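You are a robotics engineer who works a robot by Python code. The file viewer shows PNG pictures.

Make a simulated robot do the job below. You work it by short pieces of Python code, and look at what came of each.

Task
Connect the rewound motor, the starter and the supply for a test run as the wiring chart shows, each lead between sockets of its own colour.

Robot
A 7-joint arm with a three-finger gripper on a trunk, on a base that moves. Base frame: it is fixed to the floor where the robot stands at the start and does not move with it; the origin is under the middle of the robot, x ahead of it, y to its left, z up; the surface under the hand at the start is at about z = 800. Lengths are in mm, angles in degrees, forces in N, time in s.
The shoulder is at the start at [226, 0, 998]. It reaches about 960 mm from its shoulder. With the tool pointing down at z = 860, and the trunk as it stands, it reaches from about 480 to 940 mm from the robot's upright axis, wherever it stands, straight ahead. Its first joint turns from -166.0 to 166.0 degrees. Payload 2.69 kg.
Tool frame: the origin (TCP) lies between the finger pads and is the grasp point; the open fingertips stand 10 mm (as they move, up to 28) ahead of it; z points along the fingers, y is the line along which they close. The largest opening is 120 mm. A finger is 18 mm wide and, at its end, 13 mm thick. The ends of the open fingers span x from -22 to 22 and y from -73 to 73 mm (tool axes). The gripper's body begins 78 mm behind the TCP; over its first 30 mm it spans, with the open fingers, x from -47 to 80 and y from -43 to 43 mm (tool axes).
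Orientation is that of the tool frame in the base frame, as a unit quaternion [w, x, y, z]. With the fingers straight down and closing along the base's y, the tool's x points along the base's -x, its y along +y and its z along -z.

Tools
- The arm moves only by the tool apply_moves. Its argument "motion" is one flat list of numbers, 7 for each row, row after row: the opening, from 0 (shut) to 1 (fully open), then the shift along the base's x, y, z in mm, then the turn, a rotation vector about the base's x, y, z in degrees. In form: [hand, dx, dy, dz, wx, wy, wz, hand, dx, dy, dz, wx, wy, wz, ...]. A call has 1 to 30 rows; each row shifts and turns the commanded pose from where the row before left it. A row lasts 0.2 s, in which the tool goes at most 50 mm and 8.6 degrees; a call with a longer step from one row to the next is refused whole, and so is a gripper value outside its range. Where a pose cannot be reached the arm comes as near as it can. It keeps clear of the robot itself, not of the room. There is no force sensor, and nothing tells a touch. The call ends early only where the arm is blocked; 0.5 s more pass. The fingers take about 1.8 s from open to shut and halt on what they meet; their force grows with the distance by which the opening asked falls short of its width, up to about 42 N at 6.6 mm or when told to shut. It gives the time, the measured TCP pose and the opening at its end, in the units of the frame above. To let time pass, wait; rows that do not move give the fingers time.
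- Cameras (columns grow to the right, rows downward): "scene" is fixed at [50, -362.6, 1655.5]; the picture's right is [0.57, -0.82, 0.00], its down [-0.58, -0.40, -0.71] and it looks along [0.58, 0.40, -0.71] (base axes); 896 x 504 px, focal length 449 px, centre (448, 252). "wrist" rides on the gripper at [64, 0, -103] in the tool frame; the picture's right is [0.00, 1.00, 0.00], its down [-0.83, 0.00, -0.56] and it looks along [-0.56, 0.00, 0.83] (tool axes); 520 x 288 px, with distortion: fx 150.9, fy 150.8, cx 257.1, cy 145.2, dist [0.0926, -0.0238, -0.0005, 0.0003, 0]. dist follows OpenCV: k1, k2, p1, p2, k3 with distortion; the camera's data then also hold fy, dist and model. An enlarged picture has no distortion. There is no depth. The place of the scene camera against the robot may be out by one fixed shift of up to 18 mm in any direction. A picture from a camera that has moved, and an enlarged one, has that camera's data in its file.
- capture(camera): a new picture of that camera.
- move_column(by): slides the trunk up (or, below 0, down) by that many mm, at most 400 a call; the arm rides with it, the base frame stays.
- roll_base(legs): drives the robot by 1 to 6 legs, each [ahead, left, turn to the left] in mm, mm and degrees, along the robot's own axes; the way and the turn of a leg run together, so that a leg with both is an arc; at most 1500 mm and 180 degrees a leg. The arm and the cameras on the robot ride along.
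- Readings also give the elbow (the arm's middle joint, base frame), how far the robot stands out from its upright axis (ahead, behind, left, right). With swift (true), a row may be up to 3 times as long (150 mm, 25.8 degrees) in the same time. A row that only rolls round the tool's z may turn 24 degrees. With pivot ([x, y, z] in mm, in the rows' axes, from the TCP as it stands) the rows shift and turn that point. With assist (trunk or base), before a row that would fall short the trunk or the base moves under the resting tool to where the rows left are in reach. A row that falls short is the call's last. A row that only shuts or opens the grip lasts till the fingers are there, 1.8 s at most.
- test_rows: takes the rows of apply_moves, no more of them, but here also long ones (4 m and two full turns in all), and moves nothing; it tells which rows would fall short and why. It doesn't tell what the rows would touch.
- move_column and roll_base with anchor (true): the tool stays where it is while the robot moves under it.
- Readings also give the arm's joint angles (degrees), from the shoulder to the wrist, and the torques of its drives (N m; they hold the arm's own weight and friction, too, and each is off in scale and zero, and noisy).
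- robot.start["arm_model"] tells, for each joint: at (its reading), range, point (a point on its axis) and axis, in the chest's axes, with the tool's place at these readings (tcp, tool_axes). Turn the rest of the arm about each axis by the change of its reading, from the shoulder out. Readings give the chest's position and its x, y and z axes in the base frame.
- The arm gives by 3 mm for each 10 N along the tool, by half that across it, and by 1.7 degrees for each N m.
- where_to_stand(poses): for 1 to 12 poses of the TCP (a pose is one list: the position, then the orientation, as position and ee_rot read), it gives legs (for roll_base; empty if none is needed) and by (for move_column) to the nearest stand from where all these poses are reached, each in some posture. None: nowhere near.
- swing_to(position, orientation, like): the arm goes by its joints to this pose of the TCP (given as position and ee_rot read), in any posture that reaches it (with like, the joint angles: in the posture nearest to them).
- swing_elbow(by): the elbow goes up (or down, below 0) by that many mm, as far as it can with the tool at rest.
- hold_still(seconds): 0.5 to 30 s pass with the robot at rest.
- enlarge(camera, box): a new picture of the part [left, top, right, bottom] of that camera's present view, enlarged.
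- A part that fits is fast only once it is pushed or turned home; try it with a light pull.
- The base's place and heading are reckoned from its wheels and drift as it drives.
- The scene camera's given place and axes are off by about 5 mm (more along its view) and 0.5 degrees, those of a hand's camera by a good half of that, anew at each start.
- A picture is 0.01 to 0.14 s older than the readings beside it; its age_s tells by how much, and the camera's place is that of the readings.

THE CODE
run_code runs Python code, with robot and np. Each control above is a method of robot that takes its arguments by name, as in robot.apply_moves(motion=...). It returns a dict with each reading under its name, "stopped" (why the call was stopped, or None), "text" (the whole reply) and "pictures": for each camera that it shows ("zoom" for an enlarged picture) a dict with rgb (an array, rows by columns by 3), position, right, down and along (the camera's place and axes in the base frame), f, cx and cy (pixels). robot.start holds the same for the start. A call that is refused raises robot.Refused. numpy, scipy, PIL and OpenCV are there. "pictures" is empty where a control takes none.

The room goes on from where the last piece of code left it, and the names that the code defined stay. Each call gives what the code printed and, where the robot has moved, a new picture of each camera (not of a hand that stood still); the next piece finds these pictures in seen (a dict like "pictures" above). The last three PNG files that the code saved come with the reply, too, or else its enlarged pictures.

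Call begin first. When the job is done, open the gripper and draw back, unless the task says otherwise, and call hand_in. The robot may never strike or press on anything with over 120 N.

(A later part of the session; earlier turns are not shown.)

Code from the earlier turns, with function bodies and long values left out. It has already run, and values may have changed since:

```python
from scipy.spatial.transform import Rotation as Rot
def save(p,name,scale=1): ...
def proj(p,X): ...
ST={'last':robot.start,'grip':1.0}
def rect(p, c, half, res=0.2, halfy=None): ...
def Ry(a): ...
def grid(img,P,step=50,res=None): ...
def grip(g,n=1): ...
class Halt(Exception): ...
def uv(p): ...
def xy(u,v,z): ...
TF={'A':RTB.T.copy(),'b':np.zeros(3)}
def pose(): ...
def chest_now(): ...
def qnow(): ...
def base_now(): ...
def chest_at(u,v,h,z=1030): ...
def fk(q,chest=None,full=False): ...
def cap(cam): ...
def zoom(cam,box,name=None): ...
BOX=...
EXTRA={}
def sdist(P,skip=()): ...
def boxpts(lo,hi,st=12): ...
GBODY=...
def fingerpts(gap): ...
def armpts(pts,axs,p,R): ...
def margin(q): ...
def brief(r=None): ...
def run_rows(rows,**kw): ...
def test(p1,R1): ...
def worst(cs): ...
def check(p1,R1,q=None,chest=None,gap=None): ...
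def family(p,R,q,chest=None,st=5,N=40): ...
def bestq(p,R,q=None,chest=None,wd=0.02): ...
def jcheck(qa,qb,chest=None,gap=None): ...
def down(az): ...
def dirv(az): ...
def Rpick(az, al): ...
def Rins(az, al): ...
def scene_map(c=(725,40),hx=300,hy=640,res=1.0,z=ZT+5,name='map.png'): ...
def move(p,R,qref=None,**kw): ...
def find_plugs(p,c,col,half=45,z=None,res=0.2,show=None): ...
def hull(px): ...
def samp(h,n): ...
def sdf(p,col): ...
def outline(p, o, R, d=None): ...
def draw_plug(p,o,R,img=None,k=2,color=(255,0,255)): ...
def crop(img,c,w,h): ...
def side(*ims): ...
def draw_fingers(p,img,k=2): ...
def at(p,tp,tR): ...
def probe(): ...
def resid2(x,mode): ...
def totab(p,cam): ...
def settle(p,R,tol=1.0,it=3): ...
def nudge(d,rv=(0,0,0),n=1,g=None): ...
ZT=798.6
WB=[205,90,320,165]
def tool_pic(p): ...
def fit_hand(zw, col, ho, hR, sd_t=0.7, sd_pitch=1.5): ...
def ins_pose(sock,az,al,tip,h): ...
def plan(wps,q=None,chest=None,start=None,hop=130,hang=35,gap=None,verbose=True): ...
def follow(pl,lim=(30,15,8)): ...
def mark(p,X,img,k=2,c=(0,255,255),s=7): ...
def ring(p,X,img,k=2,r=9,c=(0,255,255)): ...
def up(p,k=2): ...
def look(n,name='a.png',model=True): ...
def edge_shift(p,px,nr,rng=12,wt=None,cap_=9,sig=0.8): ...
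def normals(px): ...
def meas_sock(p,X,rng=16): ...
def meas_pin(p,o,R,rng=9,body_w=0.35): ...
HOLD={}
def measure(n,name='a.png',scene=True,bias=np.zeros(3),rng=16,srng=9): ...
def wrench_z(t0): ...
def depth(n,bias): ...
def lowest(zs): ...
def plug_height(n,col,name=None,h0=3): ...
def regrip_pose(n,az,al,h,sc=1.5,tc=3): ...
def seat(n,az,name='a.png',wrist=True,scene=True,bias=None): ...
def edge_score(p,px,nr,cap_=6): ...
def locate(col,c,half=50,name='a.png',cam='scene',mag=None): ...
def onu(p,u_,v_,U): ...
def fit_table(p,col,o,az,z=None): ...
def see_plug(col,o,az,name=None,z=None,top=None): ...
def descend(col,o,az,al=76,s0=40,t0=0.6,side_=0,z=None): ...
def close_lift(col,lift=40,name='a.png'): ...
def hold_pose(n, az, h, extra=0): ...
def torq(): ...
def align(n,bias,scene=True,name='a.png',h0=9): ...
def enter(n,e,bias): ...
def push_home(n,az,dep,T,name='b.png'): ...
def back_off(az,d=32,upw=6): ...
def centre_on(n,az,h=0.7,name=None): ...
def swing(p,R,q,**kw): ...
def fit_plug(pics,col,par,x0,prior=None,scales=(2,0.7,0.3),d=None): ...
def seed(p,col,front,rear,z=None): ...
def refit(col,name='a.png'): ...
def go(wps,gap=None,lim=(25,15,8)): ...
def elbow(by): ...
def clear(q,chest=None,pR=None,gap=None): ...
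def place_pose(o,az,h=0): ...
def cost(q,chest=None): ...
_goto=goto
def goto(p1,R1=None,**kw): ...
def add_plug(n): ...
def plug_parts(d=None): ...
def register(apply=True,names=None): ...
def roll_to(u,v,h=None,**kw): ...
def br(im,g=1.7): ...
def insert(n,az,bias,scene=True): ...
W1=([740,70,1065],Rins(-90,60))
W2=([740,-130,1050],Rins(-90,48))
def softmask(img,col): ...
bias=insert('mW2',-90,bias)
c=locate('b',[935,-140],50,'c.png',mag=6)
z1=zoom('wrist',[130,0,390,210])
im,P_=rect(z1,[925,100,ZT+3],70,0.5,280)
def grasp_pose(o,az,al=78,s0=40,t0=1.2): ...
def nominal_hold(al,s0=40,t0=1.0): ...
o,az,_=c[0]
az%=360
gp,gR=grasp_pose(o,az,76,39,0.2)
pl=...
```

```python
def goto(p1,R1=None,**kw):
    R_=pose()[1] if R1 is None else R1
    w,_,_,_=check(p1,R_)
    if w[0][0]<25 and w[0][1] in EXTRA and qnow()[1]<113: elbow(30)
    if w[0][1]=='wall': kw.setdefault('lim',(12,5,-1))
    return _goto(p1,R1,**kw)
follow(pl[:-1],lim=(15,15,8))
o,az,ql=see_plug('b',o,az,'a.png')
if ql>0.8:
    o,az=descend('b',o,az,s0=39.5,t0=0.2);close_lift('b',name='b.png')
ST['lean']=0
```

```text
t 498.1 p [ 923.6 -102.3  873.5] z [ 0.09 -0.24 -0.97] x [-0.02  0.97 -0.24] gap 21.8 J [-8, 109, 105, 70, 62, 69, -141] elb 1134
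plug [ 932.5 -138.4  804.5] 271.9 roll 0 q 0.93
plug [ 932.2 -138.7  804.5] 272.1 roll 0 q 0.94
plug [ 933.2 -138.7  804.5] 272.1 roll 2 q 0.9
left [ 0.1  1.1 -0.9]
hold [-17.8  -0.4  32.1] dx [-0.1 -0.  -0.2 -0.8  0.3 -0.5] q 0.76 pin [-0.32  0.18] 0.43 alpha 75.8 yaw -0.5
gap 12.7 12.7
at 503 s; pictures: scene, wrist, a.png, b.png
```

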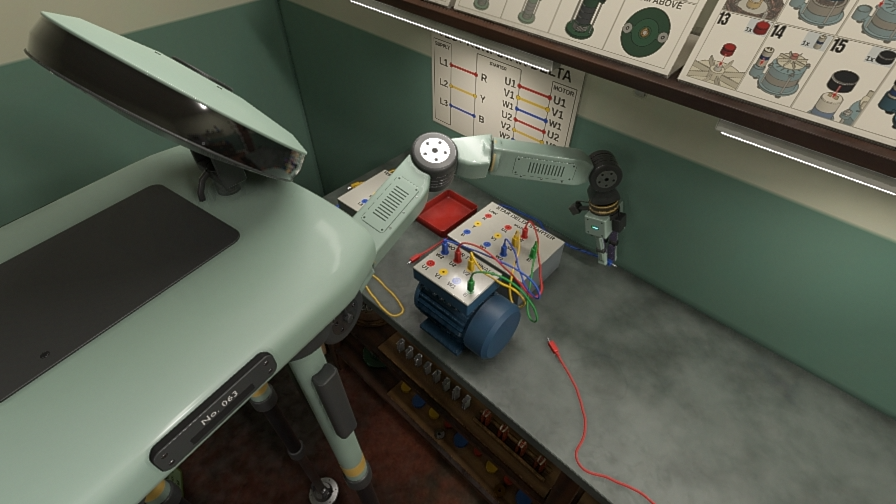

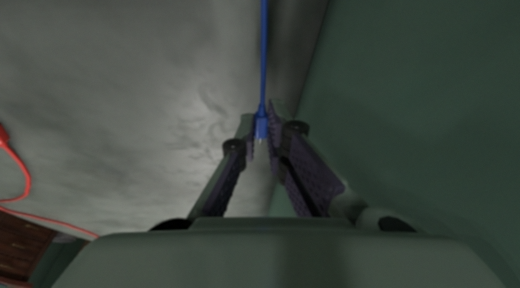

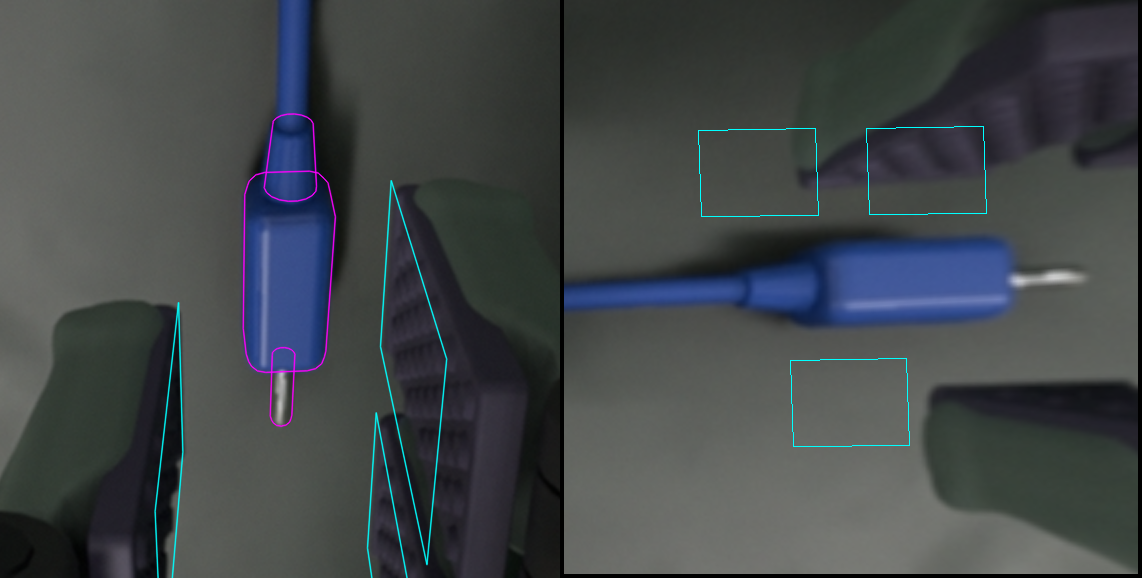

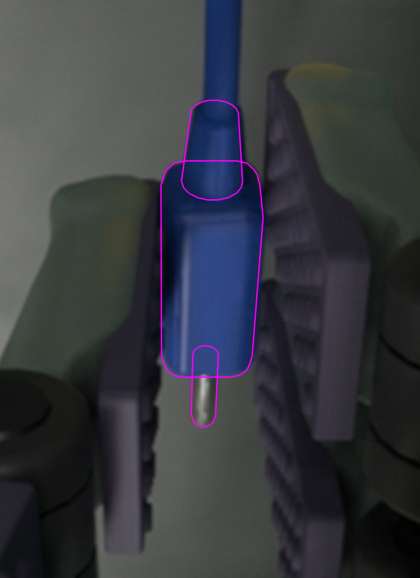

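```python
go([([890,-170,930],Ry(-10)@Rpick(245,82)),([860,-220,980],Ry(-12)@Rpick(170,85)),([880,-280,1030],Ry(-18)@Rins(-90,25)),([850,-380,1120],Ry(-10)@Rins(-90,60))],lim=(15,15,8))
```

```text
clear [(23.4, 'shelf'), (22.7, 'wall'), (29.0, 'wall')] hops 9
t 515.1 p [ 849.9 -380.9 1118.7] z [ 0.09 -0.87 -0.49] x [-0.15 -0.5   0.85] gap 12.4 J [6, 112, 90, 64, 44, 44, 41] elb 1163
at 515 s; pictures: scene, wrist
```

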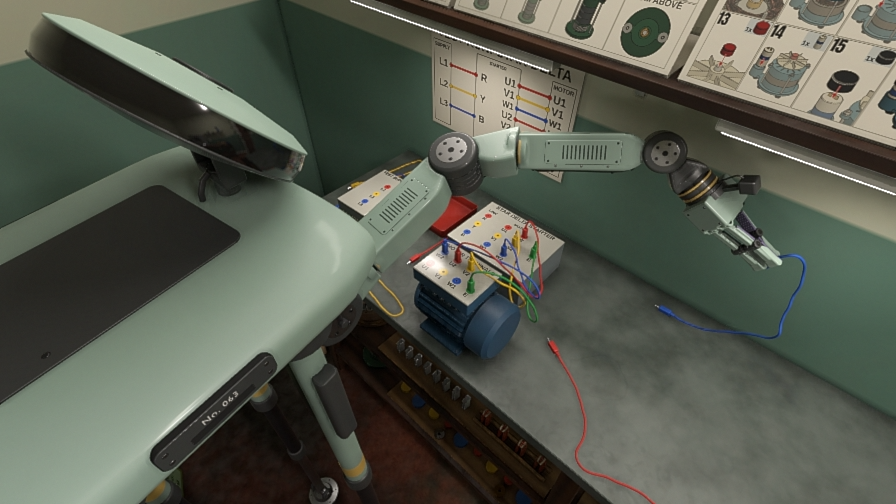

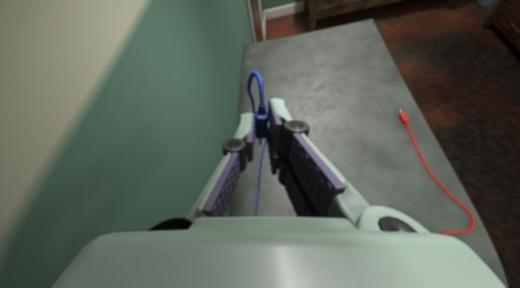

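```python
p,R=hold_pose('sW1',-90,22,0.7)
go([([770,-220,1085],Rins(-90,57)),([760,-40,1065],Rins(-90,65)),([750,130,1030],Rins(-90,72)),(p+[0,0,30],R),(p,R)])
refit('b',None)
e,bias=measure('sW1','b.png',bias=np.array([0.6,1.0,-1.2]),rng=24,srng=12)
```

```text
clear [(29.5, 'shelf'), (48.0, 'starter'), (33.2, 'starter')] hops 8
t 526.7 p [738.8 131.  950. ] z [ 0.   -0.97 -0.26] x [ 0.   -0.26  0.97] gap 12.4 J [-71, 103, 102, 108, 0, 61, 99] elb 1096
hold [-17.5  -0.5  31.7] dx [-3.1  0.4 -0.  -0.2  0.2  0.9] q 0.79 pin [-0.93  0.45] 0.49 alpha 75.8 yaw 0.9
tip-sock [-0.11  2.02 21.06] bias [ 0.62  2.49 -1.59] scores 0.6 0.62 res [ 0.09 -0.03]
at 527 s; pictures: scene, wrist, b.png
```

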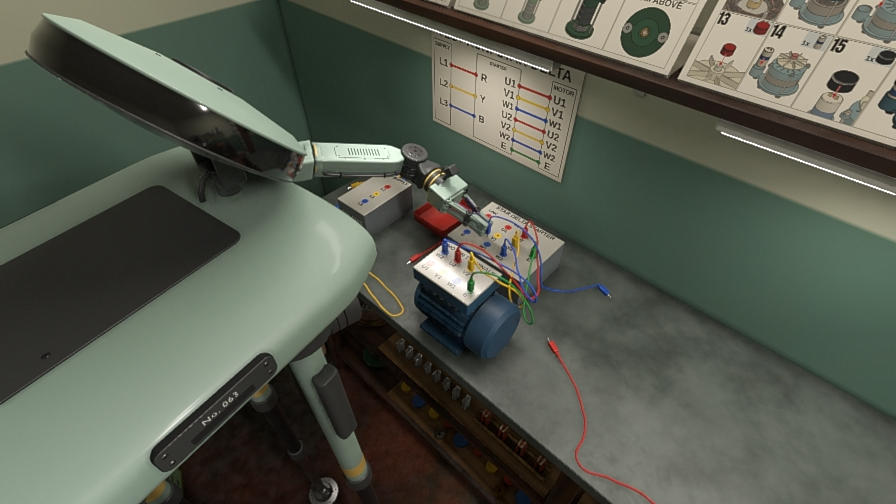

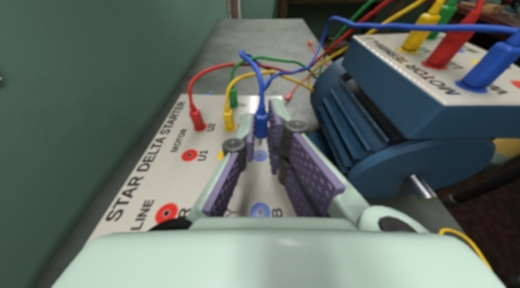

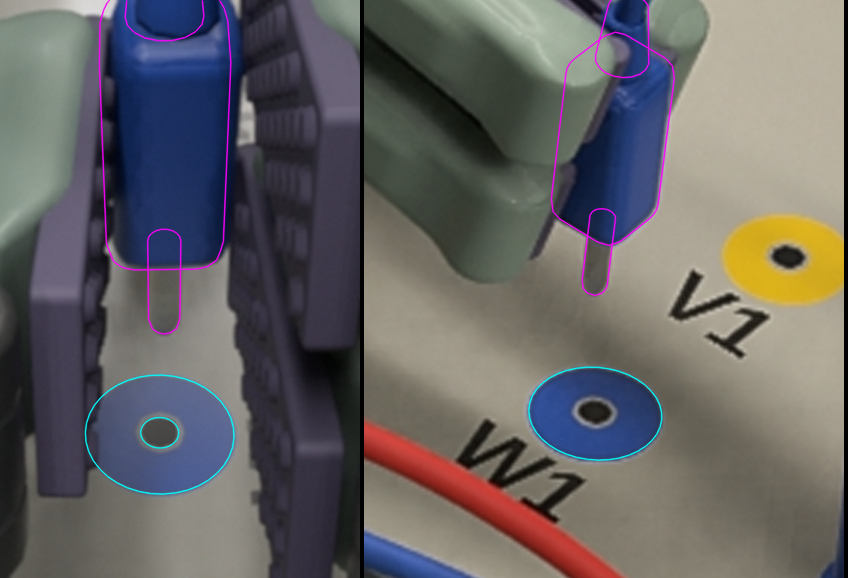

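```python
bias=insert('sW1',-90,bias)
nudge([0,10,85],n=3)
c=locate('b',[875,-150],70,'c.png',mag=4)
```

```text
tip-sock [-0.12  2.   21.01] bias [ 0.61  2.47 -1.63] scores 0.6 0.62 res [ 0.1  -0.05]
tip-sock [-0.12  1.16  8.71] bias [ 0.5   1.71 -1.24] scores 0.51 0.43 res [-0.06  0.03]
tip-sock [0.66 0.01 5.02] bias [ 0.37  1.58 -1.  ] scores 0.43 0.33 res [-0.02  0.01]
enter (cmd,depth,N) [(3.5, 2.9, 2.1), (6.0, 4.4, 3.0), (8.5, 8.4, 3.3), (11.0, 9.2, 6.2)] dmax 9.0
regrip [ 0.  -7.2  6. ] gap 12.7 push (cmd,moved,N) [(2.5, 0.0, 5.5), (5.0, 2.0, 9.8), (7.5, 4.5, 7.9), (10.0, 5.7, 10.1), (12.5, 5.9, 14.6), (15.0, 6.0, 22.4), (17.5, 6.1, 27.3)]
sW1 scene h -0.25 0.66 ring [-0.2  0.5] 0.81
sW1 wrist h 0.5 0.79 ring [ 2.2 -8.4] 0.58
[ 873.8 -170.4  804.5] -109.1 0.81
at 541 s; pictures: scene, wrist, a.png, b.png, c.png
```

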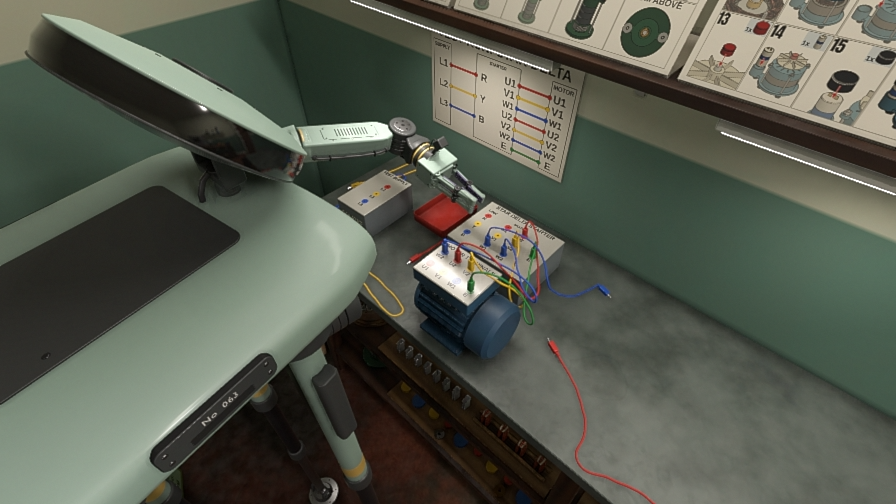

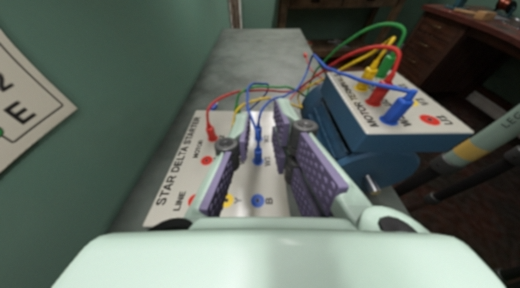

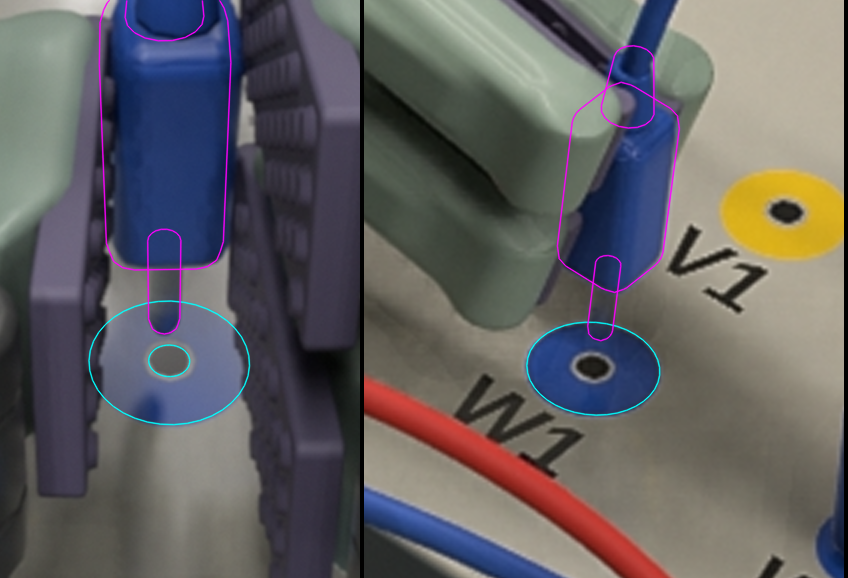

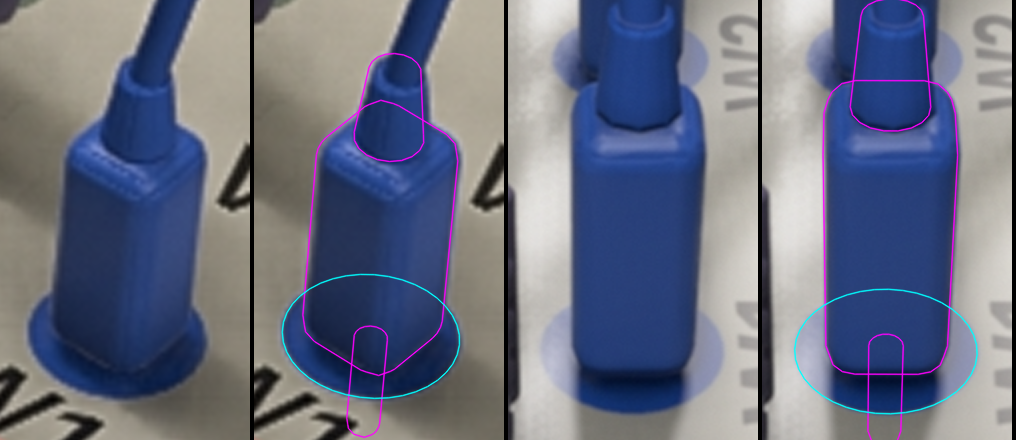

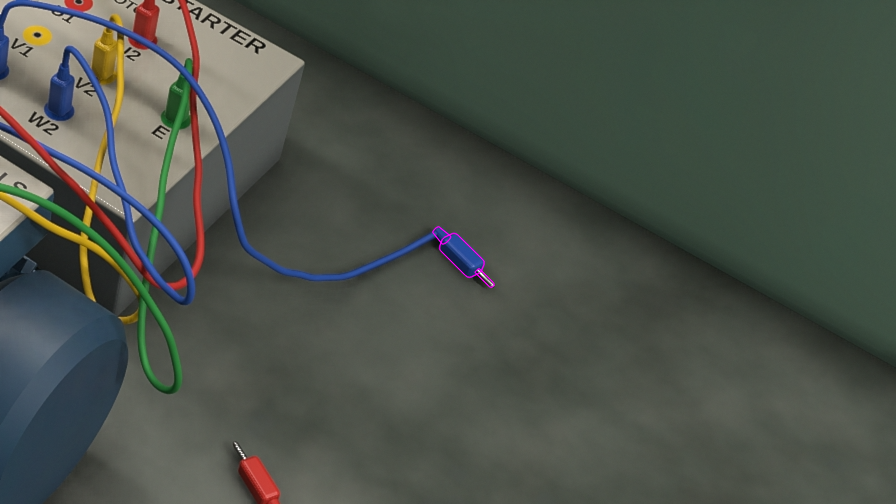

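```python
o,az,_=c[0];az%=360;gp,gR=grasp_pose(o,az,76);grip(24/120)
go([W1,W2,([800,-200,975],Rpick(120,85)),([820,-190,945],Rpick(195,85)),(gp-gR[:,2]*45,gR)],lim=(18,15,8))
o,az,ql=see_plug('b',o,az,'a.png')
```

```text
clear [(24.3, 'wall'), (37.6, 'wall'), (45.5, 'table')] hops 10
t 554.3 p [ 886.1 -136.6  876. ] z [-0.08 -0.23 -0.97] x [ 0.31  0.92 -0.25] gap 23.9 J [-1, 112, 113, 66, 47, 74, -117] elb 1146
plug [ 874.1 -172.4  804.5] 250.8 roll -1 q 0.89
at 554 s; pictures: scene, wrist, a.png
```

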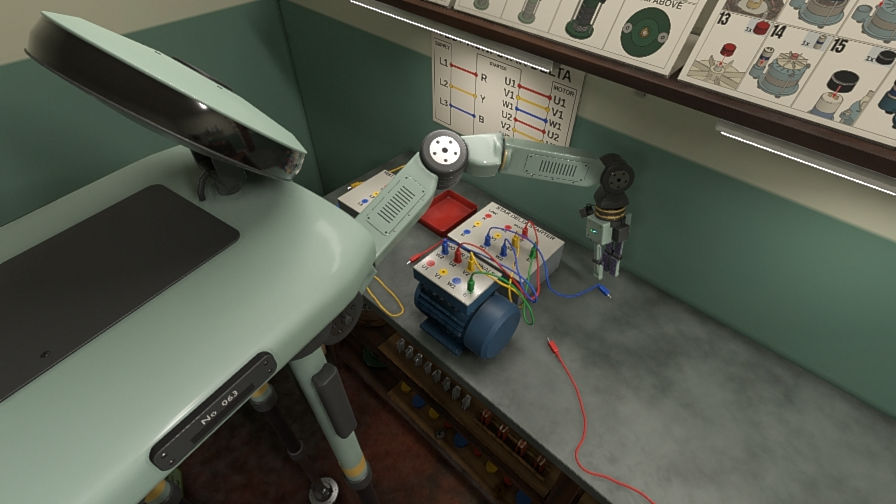

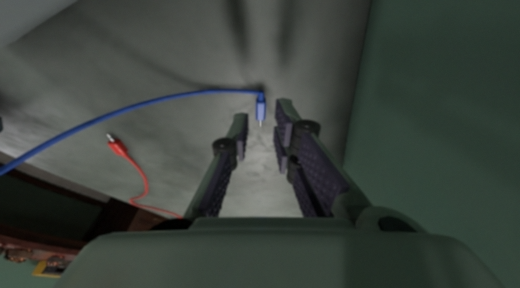

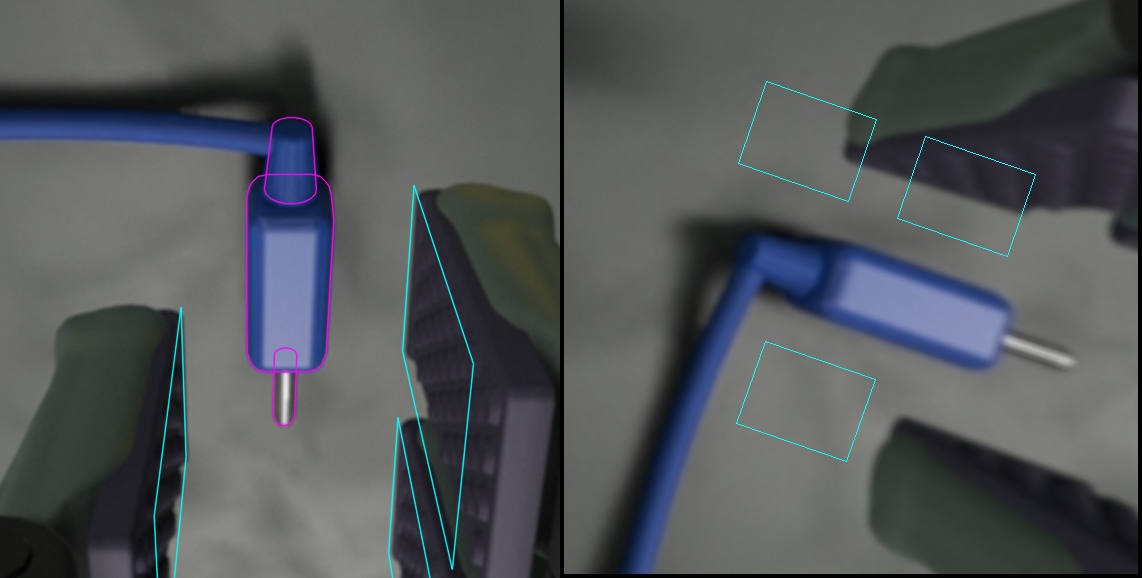

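```python
o_ref=o.copy();gp,gR=grasp_pose(o,az,76,39)
goto(gp+[-25,0,90],gR)
p0,R0=pose()
roll_to(-2,0,anchor=True);print(pose()[0]-p0)
go([(gp-gR[:,2]*45,gR)],lim=(15,15,8))
o,az,ql=see_plug('b',o,az,'a.png');print(o_ref-o)
```

```text
t 555.2 p [ 855.8 -147.7  923.7] z [-0.08 -0.22 -0.97] x [ 0.32  0.92 -0.24] gap 23.9 J [-4, 112, 101, 71, 54, 79, -125] elb 1153
base [-1.4 -2.7  7.9] None
t 558.7 p [ 855.5 -144.   922.5] z [-0.08 -0.22 -0.97] x [ 0.32  0.92 -0.23] gap 23.9 J [-7, 108, 102, 52, 55, 88, -106] elb 1126
[-0.26  3.7  -1.2 ]
clear [(28.1, 'wall'), (37.6, 'wall'), (45.5, 'table')] hops 1
t 560.0 p [ 886.1 -139.9  875.8] z [-0.08 -0.23 -0.97] x [ 0.32  0.92 -0.24] gap 23.9 J [1, 110, 127, 41, 35, 82, -95] elb 1124
plug [ 874.9 -170.4  804.5] 250.7 roll -1 q 0.89
[-0.79 -1.97  0.  ]
at 560 s; pictures: scene, wrist, a.png
```

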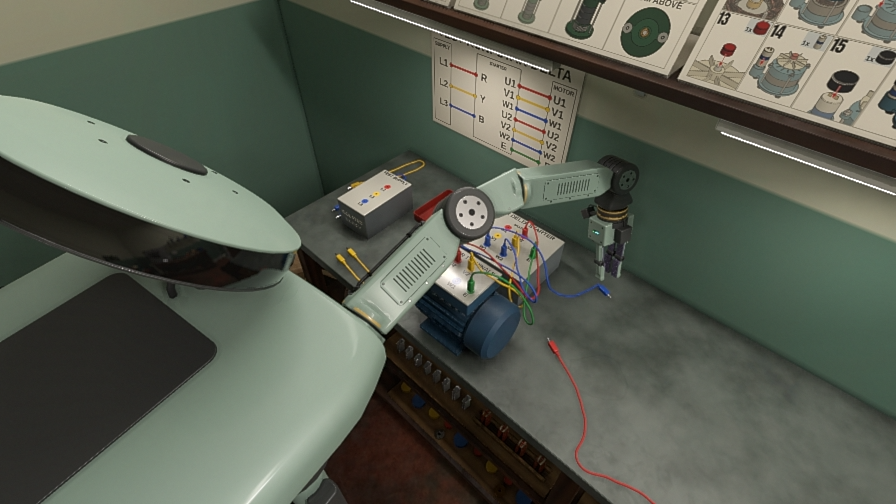

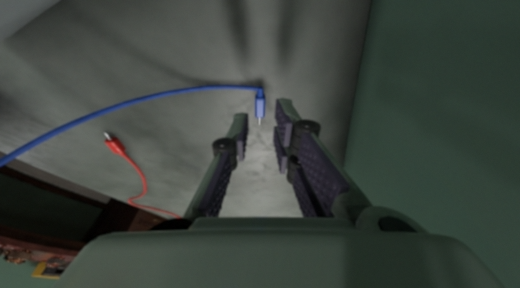

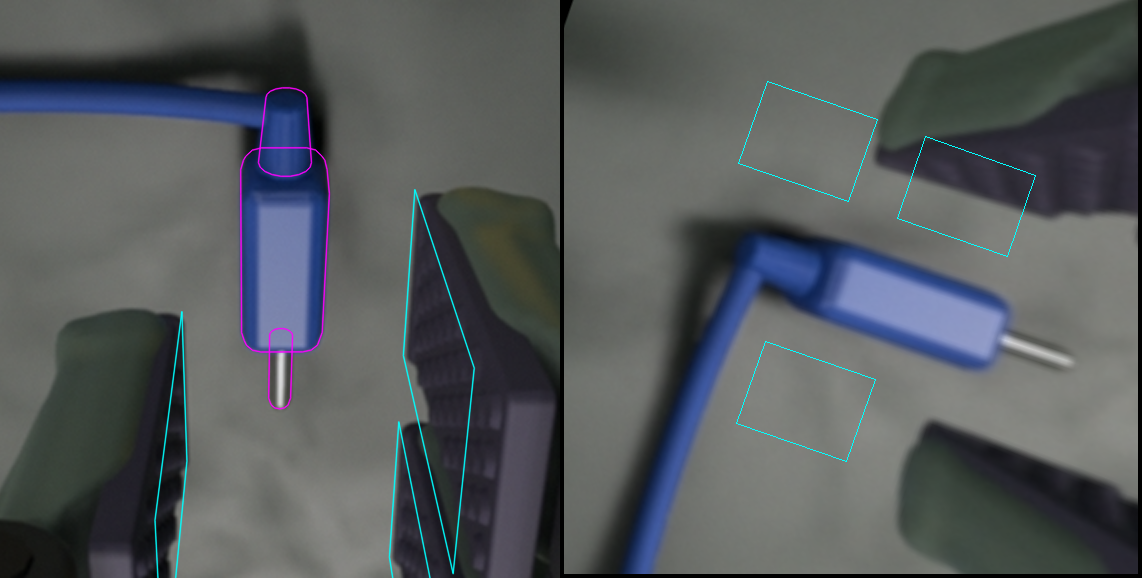

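```python
TF['b']=TF['b']+np.array([-0.8,-2.0,0]);o=o+np.array([-0.8,-2.0,0])
def clear(q,chest=None,pR=None,gap=None):
    p,R,pts,axs=fk(q,chest,True);P,r=armpts(pts,axs,p,R);d,w=sdist(P,skip=tuple(EXTRA));d2,w2=sdist(P,skip=tuple(BOX));m=d2+16<d;d[m]=d2[m]+16;w[m]=w2[m]
    i=np.argmin(d-r);out=[(round(float((d-r)[i]),1),w[i],int(i))]
    if pR is not None: p,R=pR
    d,w=sdist(GBODY@R.T+p,skip=('arch',));i=np.argmin(d);out.append((round(float(d[i]),1),w[i]))
    d,w=sdist(fingerpts(ST['grip']*120 if gap is None else gap)@R.T+p,skip=('arch',));i=np.argmin(d);out.append((round(float(d[i]),1),w[i]))
    return out
o,az=descend('b',o,az,s0=39);close_lift('b',name='b.png')
for a_ in (-90,-82,-75):
    p,R=hold_pose('mW1',a_,-5,0.7);q=bestq(p,R,[-88,94,80,124,10,64,77]);print(a_,q.round(),clear(q,gap=21))
p,R=hold_pose('mW1',-82,22,0.7)
pl=plan([([840,-150,945],Rpick(200,82)),([770,-150,1000],Rpick(120,88)),([720,-110,1050],Rins(-90,42)),([620,-20,1115],Rins(-90,62)),(p+[0,0,65],R),(p,R)])
```

```text
plug [ 873.7 -171.3  804.5] 250.9 roll 0 q 0.89
plug [ 874.2 -171.   804.5] 250.7 roll -2 q 0.89
left [ 0.5 -1.1 -1.3]
hold [-17.2   0.2  32.2] dx [-0.2  0.3 -0.1  0.3  0.2  0.9] q 0.75 pin [-0.16  0.34] 0.57 alpha 75.8 yaw 0.9
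gap 12.2 12.2
-90 [-91.  96.  87. 121.  10.  68.  85.] [(64.2, 'mterm', 19), (22.4, 'pmW2'), (0.2, 'pmW2')]
-82 [-97.  96.  87. 127.  10.  61.  83.] [(63.0, 'mterm', 19), (27.9, 'pmW2'), (5.6, 'mterm')]
-75 [-102.   96.   87.  131.   10.   54.   81.] [(60.7, 'mterm', 19), (28.0, 'mterm'), (5.6, 'mterm')]
[ 862. -149.  907.] [2, 112, 125, 43, 39, 87, -74] [(31.6, 'wall'), (34.8, 'wall'), (45.8, 'table')] elb [ 563.   36. 1148.]
[ 840. -150.  945.] [0, 113, 112, 47, 52, 95, -56] [(43.1, 'wall'), (34.9, 'wall'), (77.3, 'wall')] elb [ 559.   44. 1158.]
[ 817. -150.  963.] [-4, 113, 103, 56, 59, 97, -36] [(63.5, 'wall'), (44.9, 'wall'), (108.3, 'wall')] elb [ 554.   68. 1166.]
[ 793. -150.  982.] [-8, 113, 94, 65, 66, 99, -16] [(50.4, 'shelf'), (71.3, 'wall'), (118.0, 'starter')] elb [ 550.   92. 1168.]
[ 770. -150. 1000.] [-12, 111, 85, 73, 71, 102, 4] [(32.7, 'shelf'), (109.4, 'wall'), (113.2, 'motor')] elb [ 547.  115. 1162.]
[ 745. -130. 1025.] [-30, 108, 76, 89, 62, 86, 19] [(22.3, 'shelf'), (134.1, 'shelf'), (98.1, 'motor')] elb [ 508.  216. 1151.]
[ 720. -110. 1050.] [-44, 106, 76, 96, 44, 71, 44] [(24.6, 'shelf'), (108.2, 'shelf'), (90.8, 'motor')] elb [ 458.  282. 1139.]
[ 670.  -65. 1082.] [-57, 104, 71, 104, 33, 68, 50] [(46.1, 'shelf'), (85.6, 'pmV2'), (87.3, 'pmV2')] elb [ 395.  334. 1128.]
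[ 620.  -20. 1115.] [-68, 97, 65, 110, 27, 70, 51] [(77.2, 'shelf'), (83.9, 'pmU2'), (76.4, 'pmV2')] elb [ 338.  369. 1089.]
[ 542.   60. 1099.] [-95, 96, 72, 123, 7, 65, 70] [(112.6, 'arch'), (63.4, 'pmW2'), (45.5, 'pmE')] elb [ 173.  387. 1082.]
[ 542.   60. 1034.] [-97, 96, 83, 126, 9, 62, 79] [(72.7, 'arch'), (34.2, 'pmW2'), (17.6, 'pmW2')] elb [ 164.  387. 1074.]
at 565 s; pictures: scene, wrist, b.png
```

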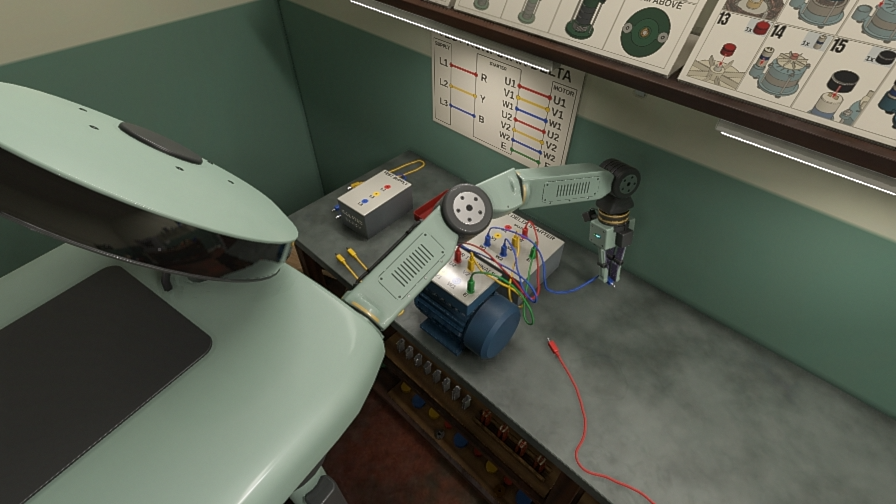

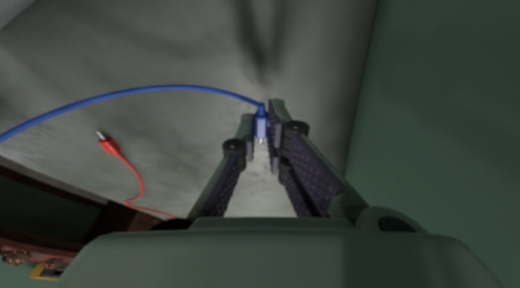

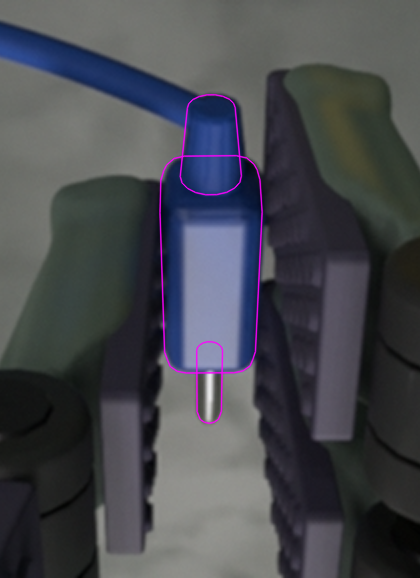

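```python
follow(pl,lim=(18,15,8))
refit('b',None)
e,bias=measure('mW1','b.png',bias=np.array([0.5,1.5,-1.2]),rng=26,srng=14)
```

```text
posture differs [-73. 112.  74. 110.   9.  65.  67.] [-68.  97.  65. 110.  27.  70.  51.]
t 577.7 p [ 542.2   59.3 1032.9] z [ 0.13 -0.96 -0.26] x [ 0.04 -0.25  0.97] gap 11.7 J [-96, 95, 82, 126, 10, 62, 77] elb 1065
hold [-16.1   0.5  32. ] dx [-3.6  0.5  0.   0.2  0.   0.3] q 0.68 pin [-0.23  1.04] 0.28 alpha 76.0 yaw 0.3
tip-sock [ 1.03  0.13 21.37] bias [ 1.52  0.59 -0.56] scores 0.73 0.69 res [ 0.05 -0.03]
at 578 s; pictures: scene, wrist, b.png
```

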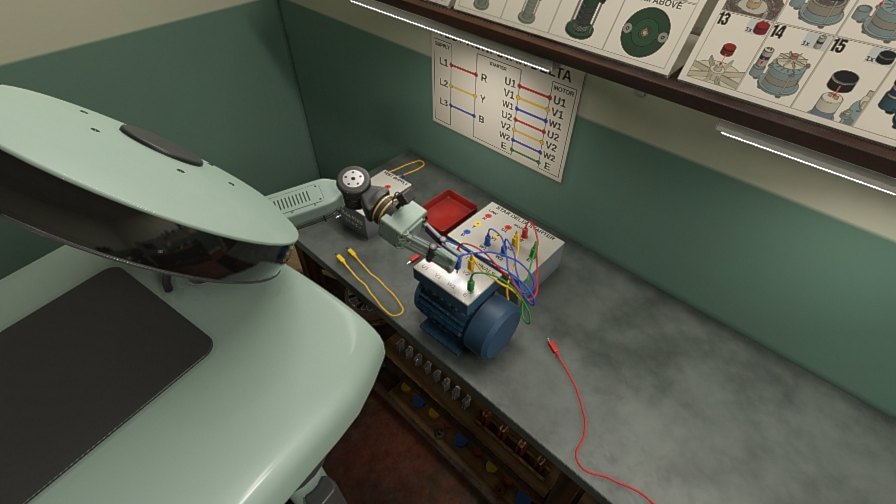

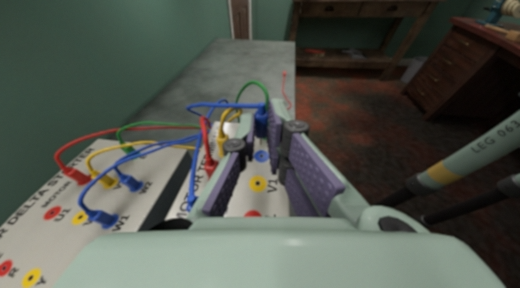

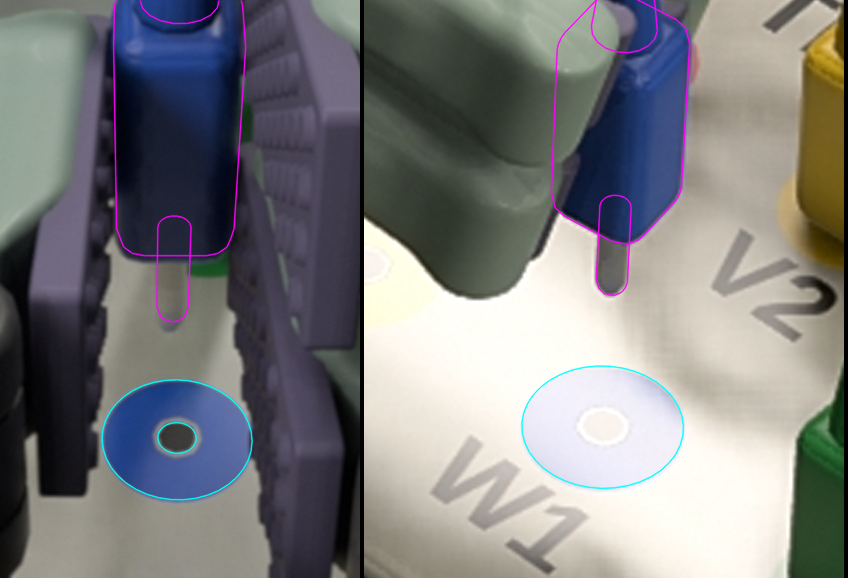

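```python
S=tool_pic(zoom('wrist',[218,118,304,166]));HOLD['o']=HOLD['o']+S['right']*-0.23+S['down']*1.04;print(HOLD['o'])
bias=insert('mW1',-82,bias)
nudge([0,15,60],n=3)
zoom('scene',[430,195,620,340],'c.png')
```

```text
[-16.97   0.32  31.41]
tip-sock [ 1.21  0.75 20.49] bias [ 1.58  0.4  -0.76] scores 0.72 0.69 res [-0.28  0.15]
tip-sock [1.41 0.98 8.64] bias [ 0.95  0.36 -2.58] scores 0.59 0.71 res [-0.26  0.13]
tip-sock [ 0.09 -0.6   5.44] bias [ 0.69  0.71 -2.01] scores 0.52 0.72 res [-0.17  0.12]
enter (cmd,depth,N) [(3.5, 2.8, 5.1), (6.0, 5.6, 4.2), (8.5, 6.6, 3.0), (11.0, 8.7, 6.5)] dmax 8.4
regrip [ 1.  -7.   6.6] gap 12.2 push (cmd,moved,N) [(2.5, 0.1, 8.5), (5.0, 1.9, 12.4), (7.5, 5.0, 8.2), (10.0, 5.3, 17.8), (12.5, 5.4, 24.1), (15.0, 5.5, 29.6)]
mW1 scene h 0.25 0.76 ring [0.6 1.5] 0.43
mW1 wrist h 0.75 0.5 ring [5.  0.8] 0.69
at 592 s; pictures: scene, wrist, a.png, b.png, c.png
```

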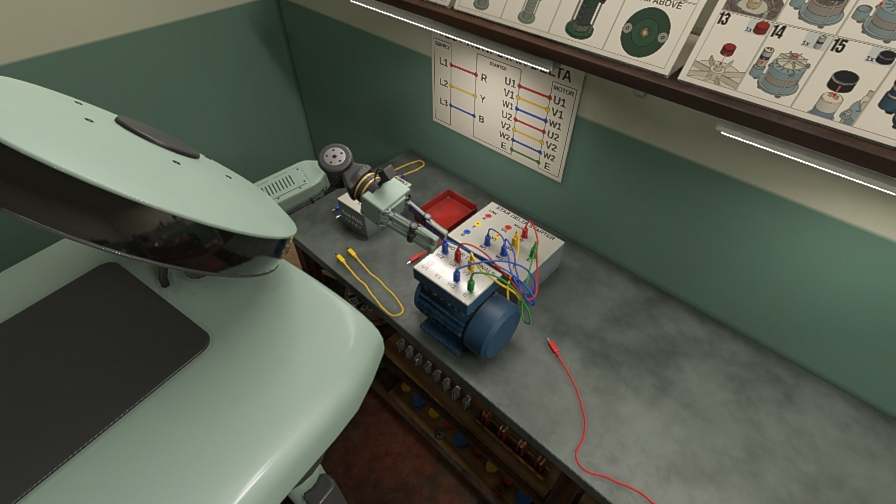

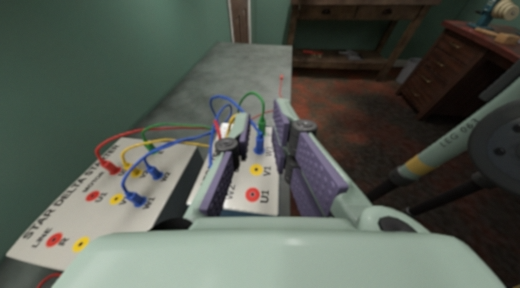

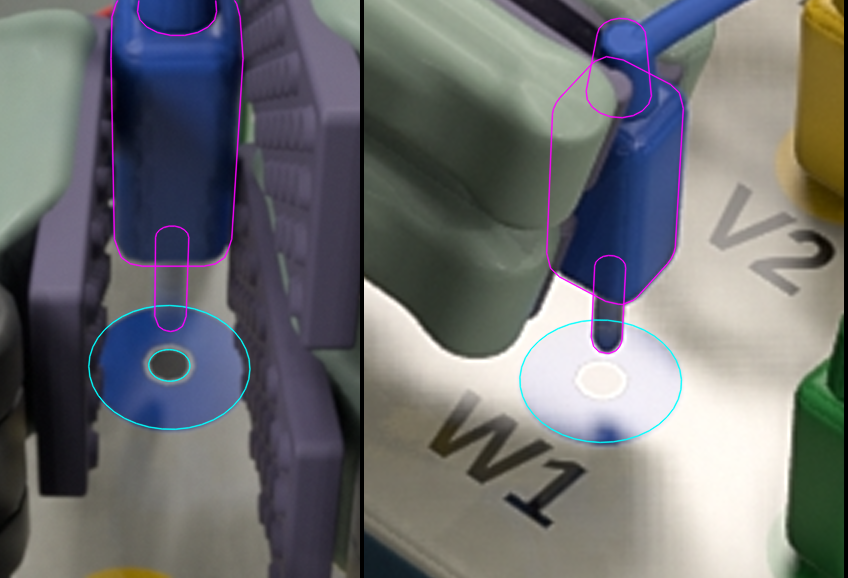

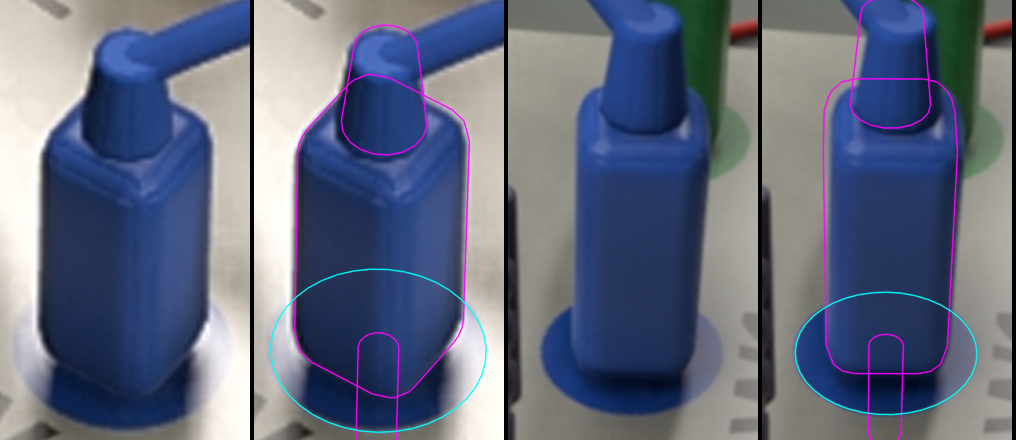

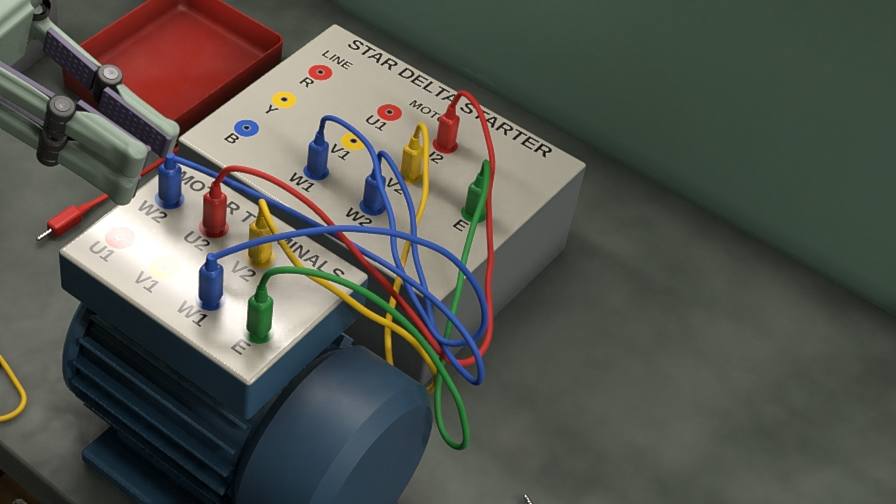

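```python
def refit(col,name='a.png'):
    zb=zoom('wrist',WB);best=None;ho0,hR0=nominal_hold(*ST['pick']);S=tool_pic(zoom('wrist',[218,118,304,166]));cands=[]
    for d in (0,2.5,-2.5):
        r=fit_hand(zb,col,ho0+hR0[:,0]*d,hR0,sd_t=0.5,sd_pitch=0.8)
        if best is None or r[3]>best[3]+0.02: best=r
        if best[3]>0.85: break
    ho,hR,x,ql=best
    if ql<0.85:   # weak colour fit: keep the pads' alignment, take only the shift along the pin
        s_=np.clip((ho-ho0)@hR0[:,0],-2,2);ho=ho0+hR0[:,0]*s_+np.array([0,0.1,0]);hR=hR0
    u,s=meas_pin(S,ho,hR,8,body_w=0.25);tip_=ho+hR[:,0]*14;k=((tip_-S['position'])@S['along'])/S['f'];d=(u-proj(S,tip_))*k
    if s>0.22:
        a=hR[:,0];ho=ho+S['right']*d[0]+a*d[1]/(a@S['down'])
    HOLD.update(o=ho,R=hR)
    print('hold',ho.round(1),'q',round(ql,2),'pin',d.round(2),round(s,2),'alpha',round(np.degrees(np.arctan2(-hR[0,0],hR[2,0])),1),'yaw',round(np.degrees(np.arcsin(hR[1,0])),1))
    if name: save(crop(draw_plug(tool_pic(zb),ho,hR),(510,289),420,578),name)
c=locate('y',[528,405],50,'c.png',mag=6)
o,az,_=max(c,key=lambda r:r[0][0]);gp,gR=grasp_pose(o,az,76);grip(24/120)
pl=plan([([580,250,1040],Rins(-90,50)),([570,330,950],Rins(-92,10)),(gp-gR[:,2]*45,gR),(gp,gR)])
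```

```text
[541.6 411.2 804.5] 82.9 1.0
[508.2 415.4 804.5] 82.4 1.0
[ 558.  174. 1056.] [-93, 99, 78, 105, 17, 85, 77] [(136.2, 'arch'), (94.4, 'pmW2'), (17.3, 'pmW2')] elb [ 187.  386. 1099.]
[ 580.  250. 1040.] [-86, 103, 80, 90, 26, 98, 84] [(152.0, 'shelf'), (156.3, 'pmW2'), (51.1, 'pmW2')] elb [ 228.  382. 1124.]
[575. 290. 995.] [-87, 104, 79, 94, 45, 98, 85] [(151.8, 'shelf'), (162.5, 'supply'), (108.2, 'pmW2')] elb [ 222.  380. 1131.]
[570. 330. 950.] [-89, 104, 80, 101, 64, 96, 84] [(154.8, 'shelf'), (138.5, 'supply'), (78.9, 'supply')] elb [ 213.  380. 1130.]
[537. 375. 876.] [-95, 101, 86, 119, 92, 90, 81] [(121.2, 'supply'), (78.2, 'supply'), (41.1, 'supply')] elb [ 174.  382. 1110.]
[538. 386. 832.] [-95, 98, 91, 118, 97, 87, 81] [(82.2, 'supply'), (36.2, 'supply'), (1.8, 'table')] elb [ 175.  386. 1088.]
at 592 s; pictures: scene, wrist, c.png
```

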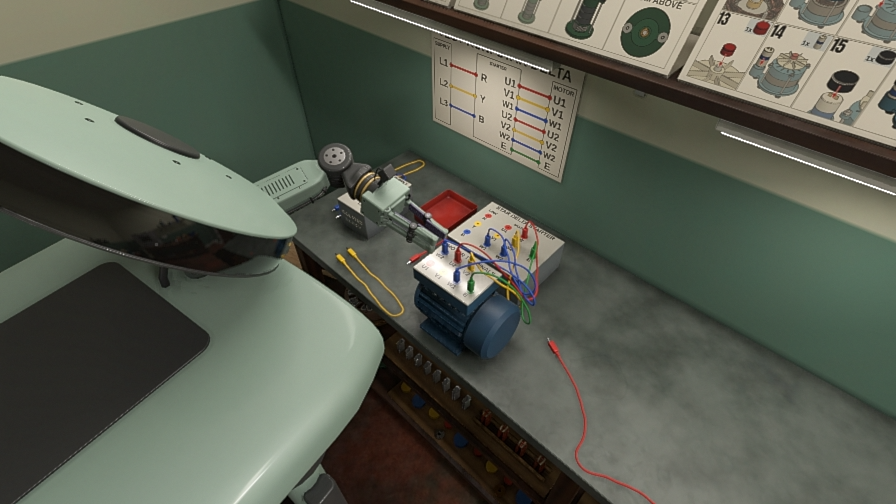

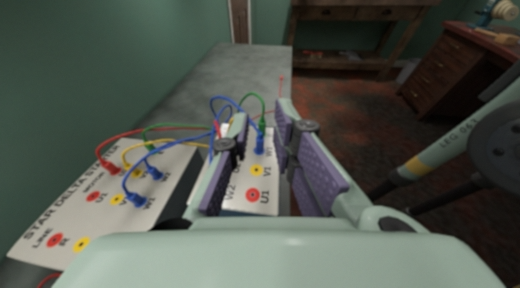

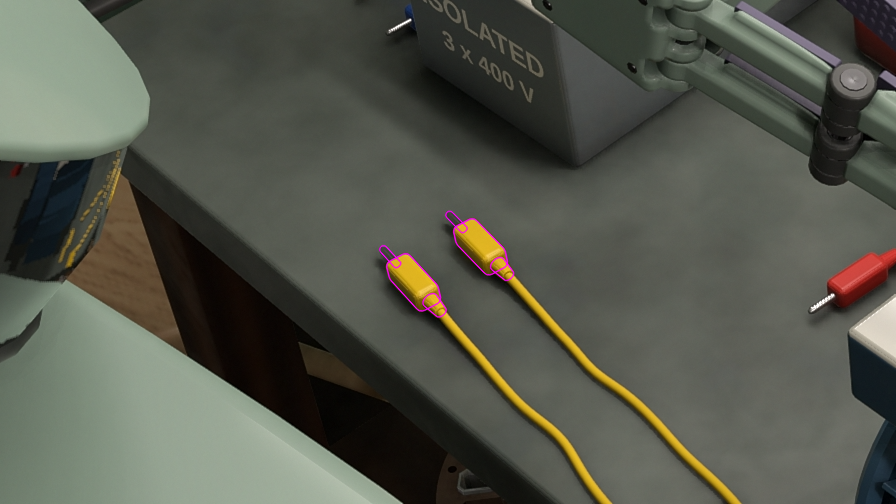

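```python
follow(pl[:-1])
o,az,ql=see_plug('y',o,az)
if ql<0.8: raise Halt('fit')
o,az=descend('y',o,az,s0=39.5);close_lift('y',name=None)
p,R=hold_pose('sV1',-90,22,0.7)
go([([600,340,950],Rins(-92,5)),([700,270,1010],Rins(-90,45)),([782,200,1010],Rins(-90,70)),(p+[0,0,30],R),(p,R)],lim=(20,15,5))
refit('y',None)
e,bias=measure('sV1','b.png',bias=np.array([0.8,0.8,-1.2]),rng=24,srng=12)
```

```text
t 598.0 p [535.7 375.  875.5] z [ 0.03  0.24 -0.97] x [-0.12 -0.96 -0.24] gap 23.8 J [-96, 102, 86, 119, 91, 89, 81] elb 1118
plug [540.  411.5 804.5] 82.8 roll 1 q 0.99
plug [540.8 413.  804.5] 82.7 roll 0 q 1.0
plug [541.1 411.1 804.5] 82.7 roll -1 q 1.0
left [-0.7  0.7  0.2]
hold [-17.9   0.1  32.5] q 0.94 pin [ 0.34 -0.07] 0.52 alpha 76.0 yaw -1.2
gap 12.4 12.4
clear [(71.1, 'supply'), (47.9, 'starter'), (21.7, 'psW1')] hops 6
t 610.3 p [781.5 132.  949.2] z [-0.   -0.97 -0.26] x [ 0.   -0.26  0.97] gap 11.8 J [-52, 99, 109, 63, -3, 87, 102] elb 1078
hold [-17.9   0.   32.6] q 0.94 pin [-0.14  0.02] 0.57 alpha 75.8 yaw 0.1
tip-sock [ 0.44  0.43 19.55] bias [ 0.74  0.79 -1.83] scores 0.62 0.42 res [ 0.12 -0.07]
at 610 s; pictures: scene, wrist, b.png
```

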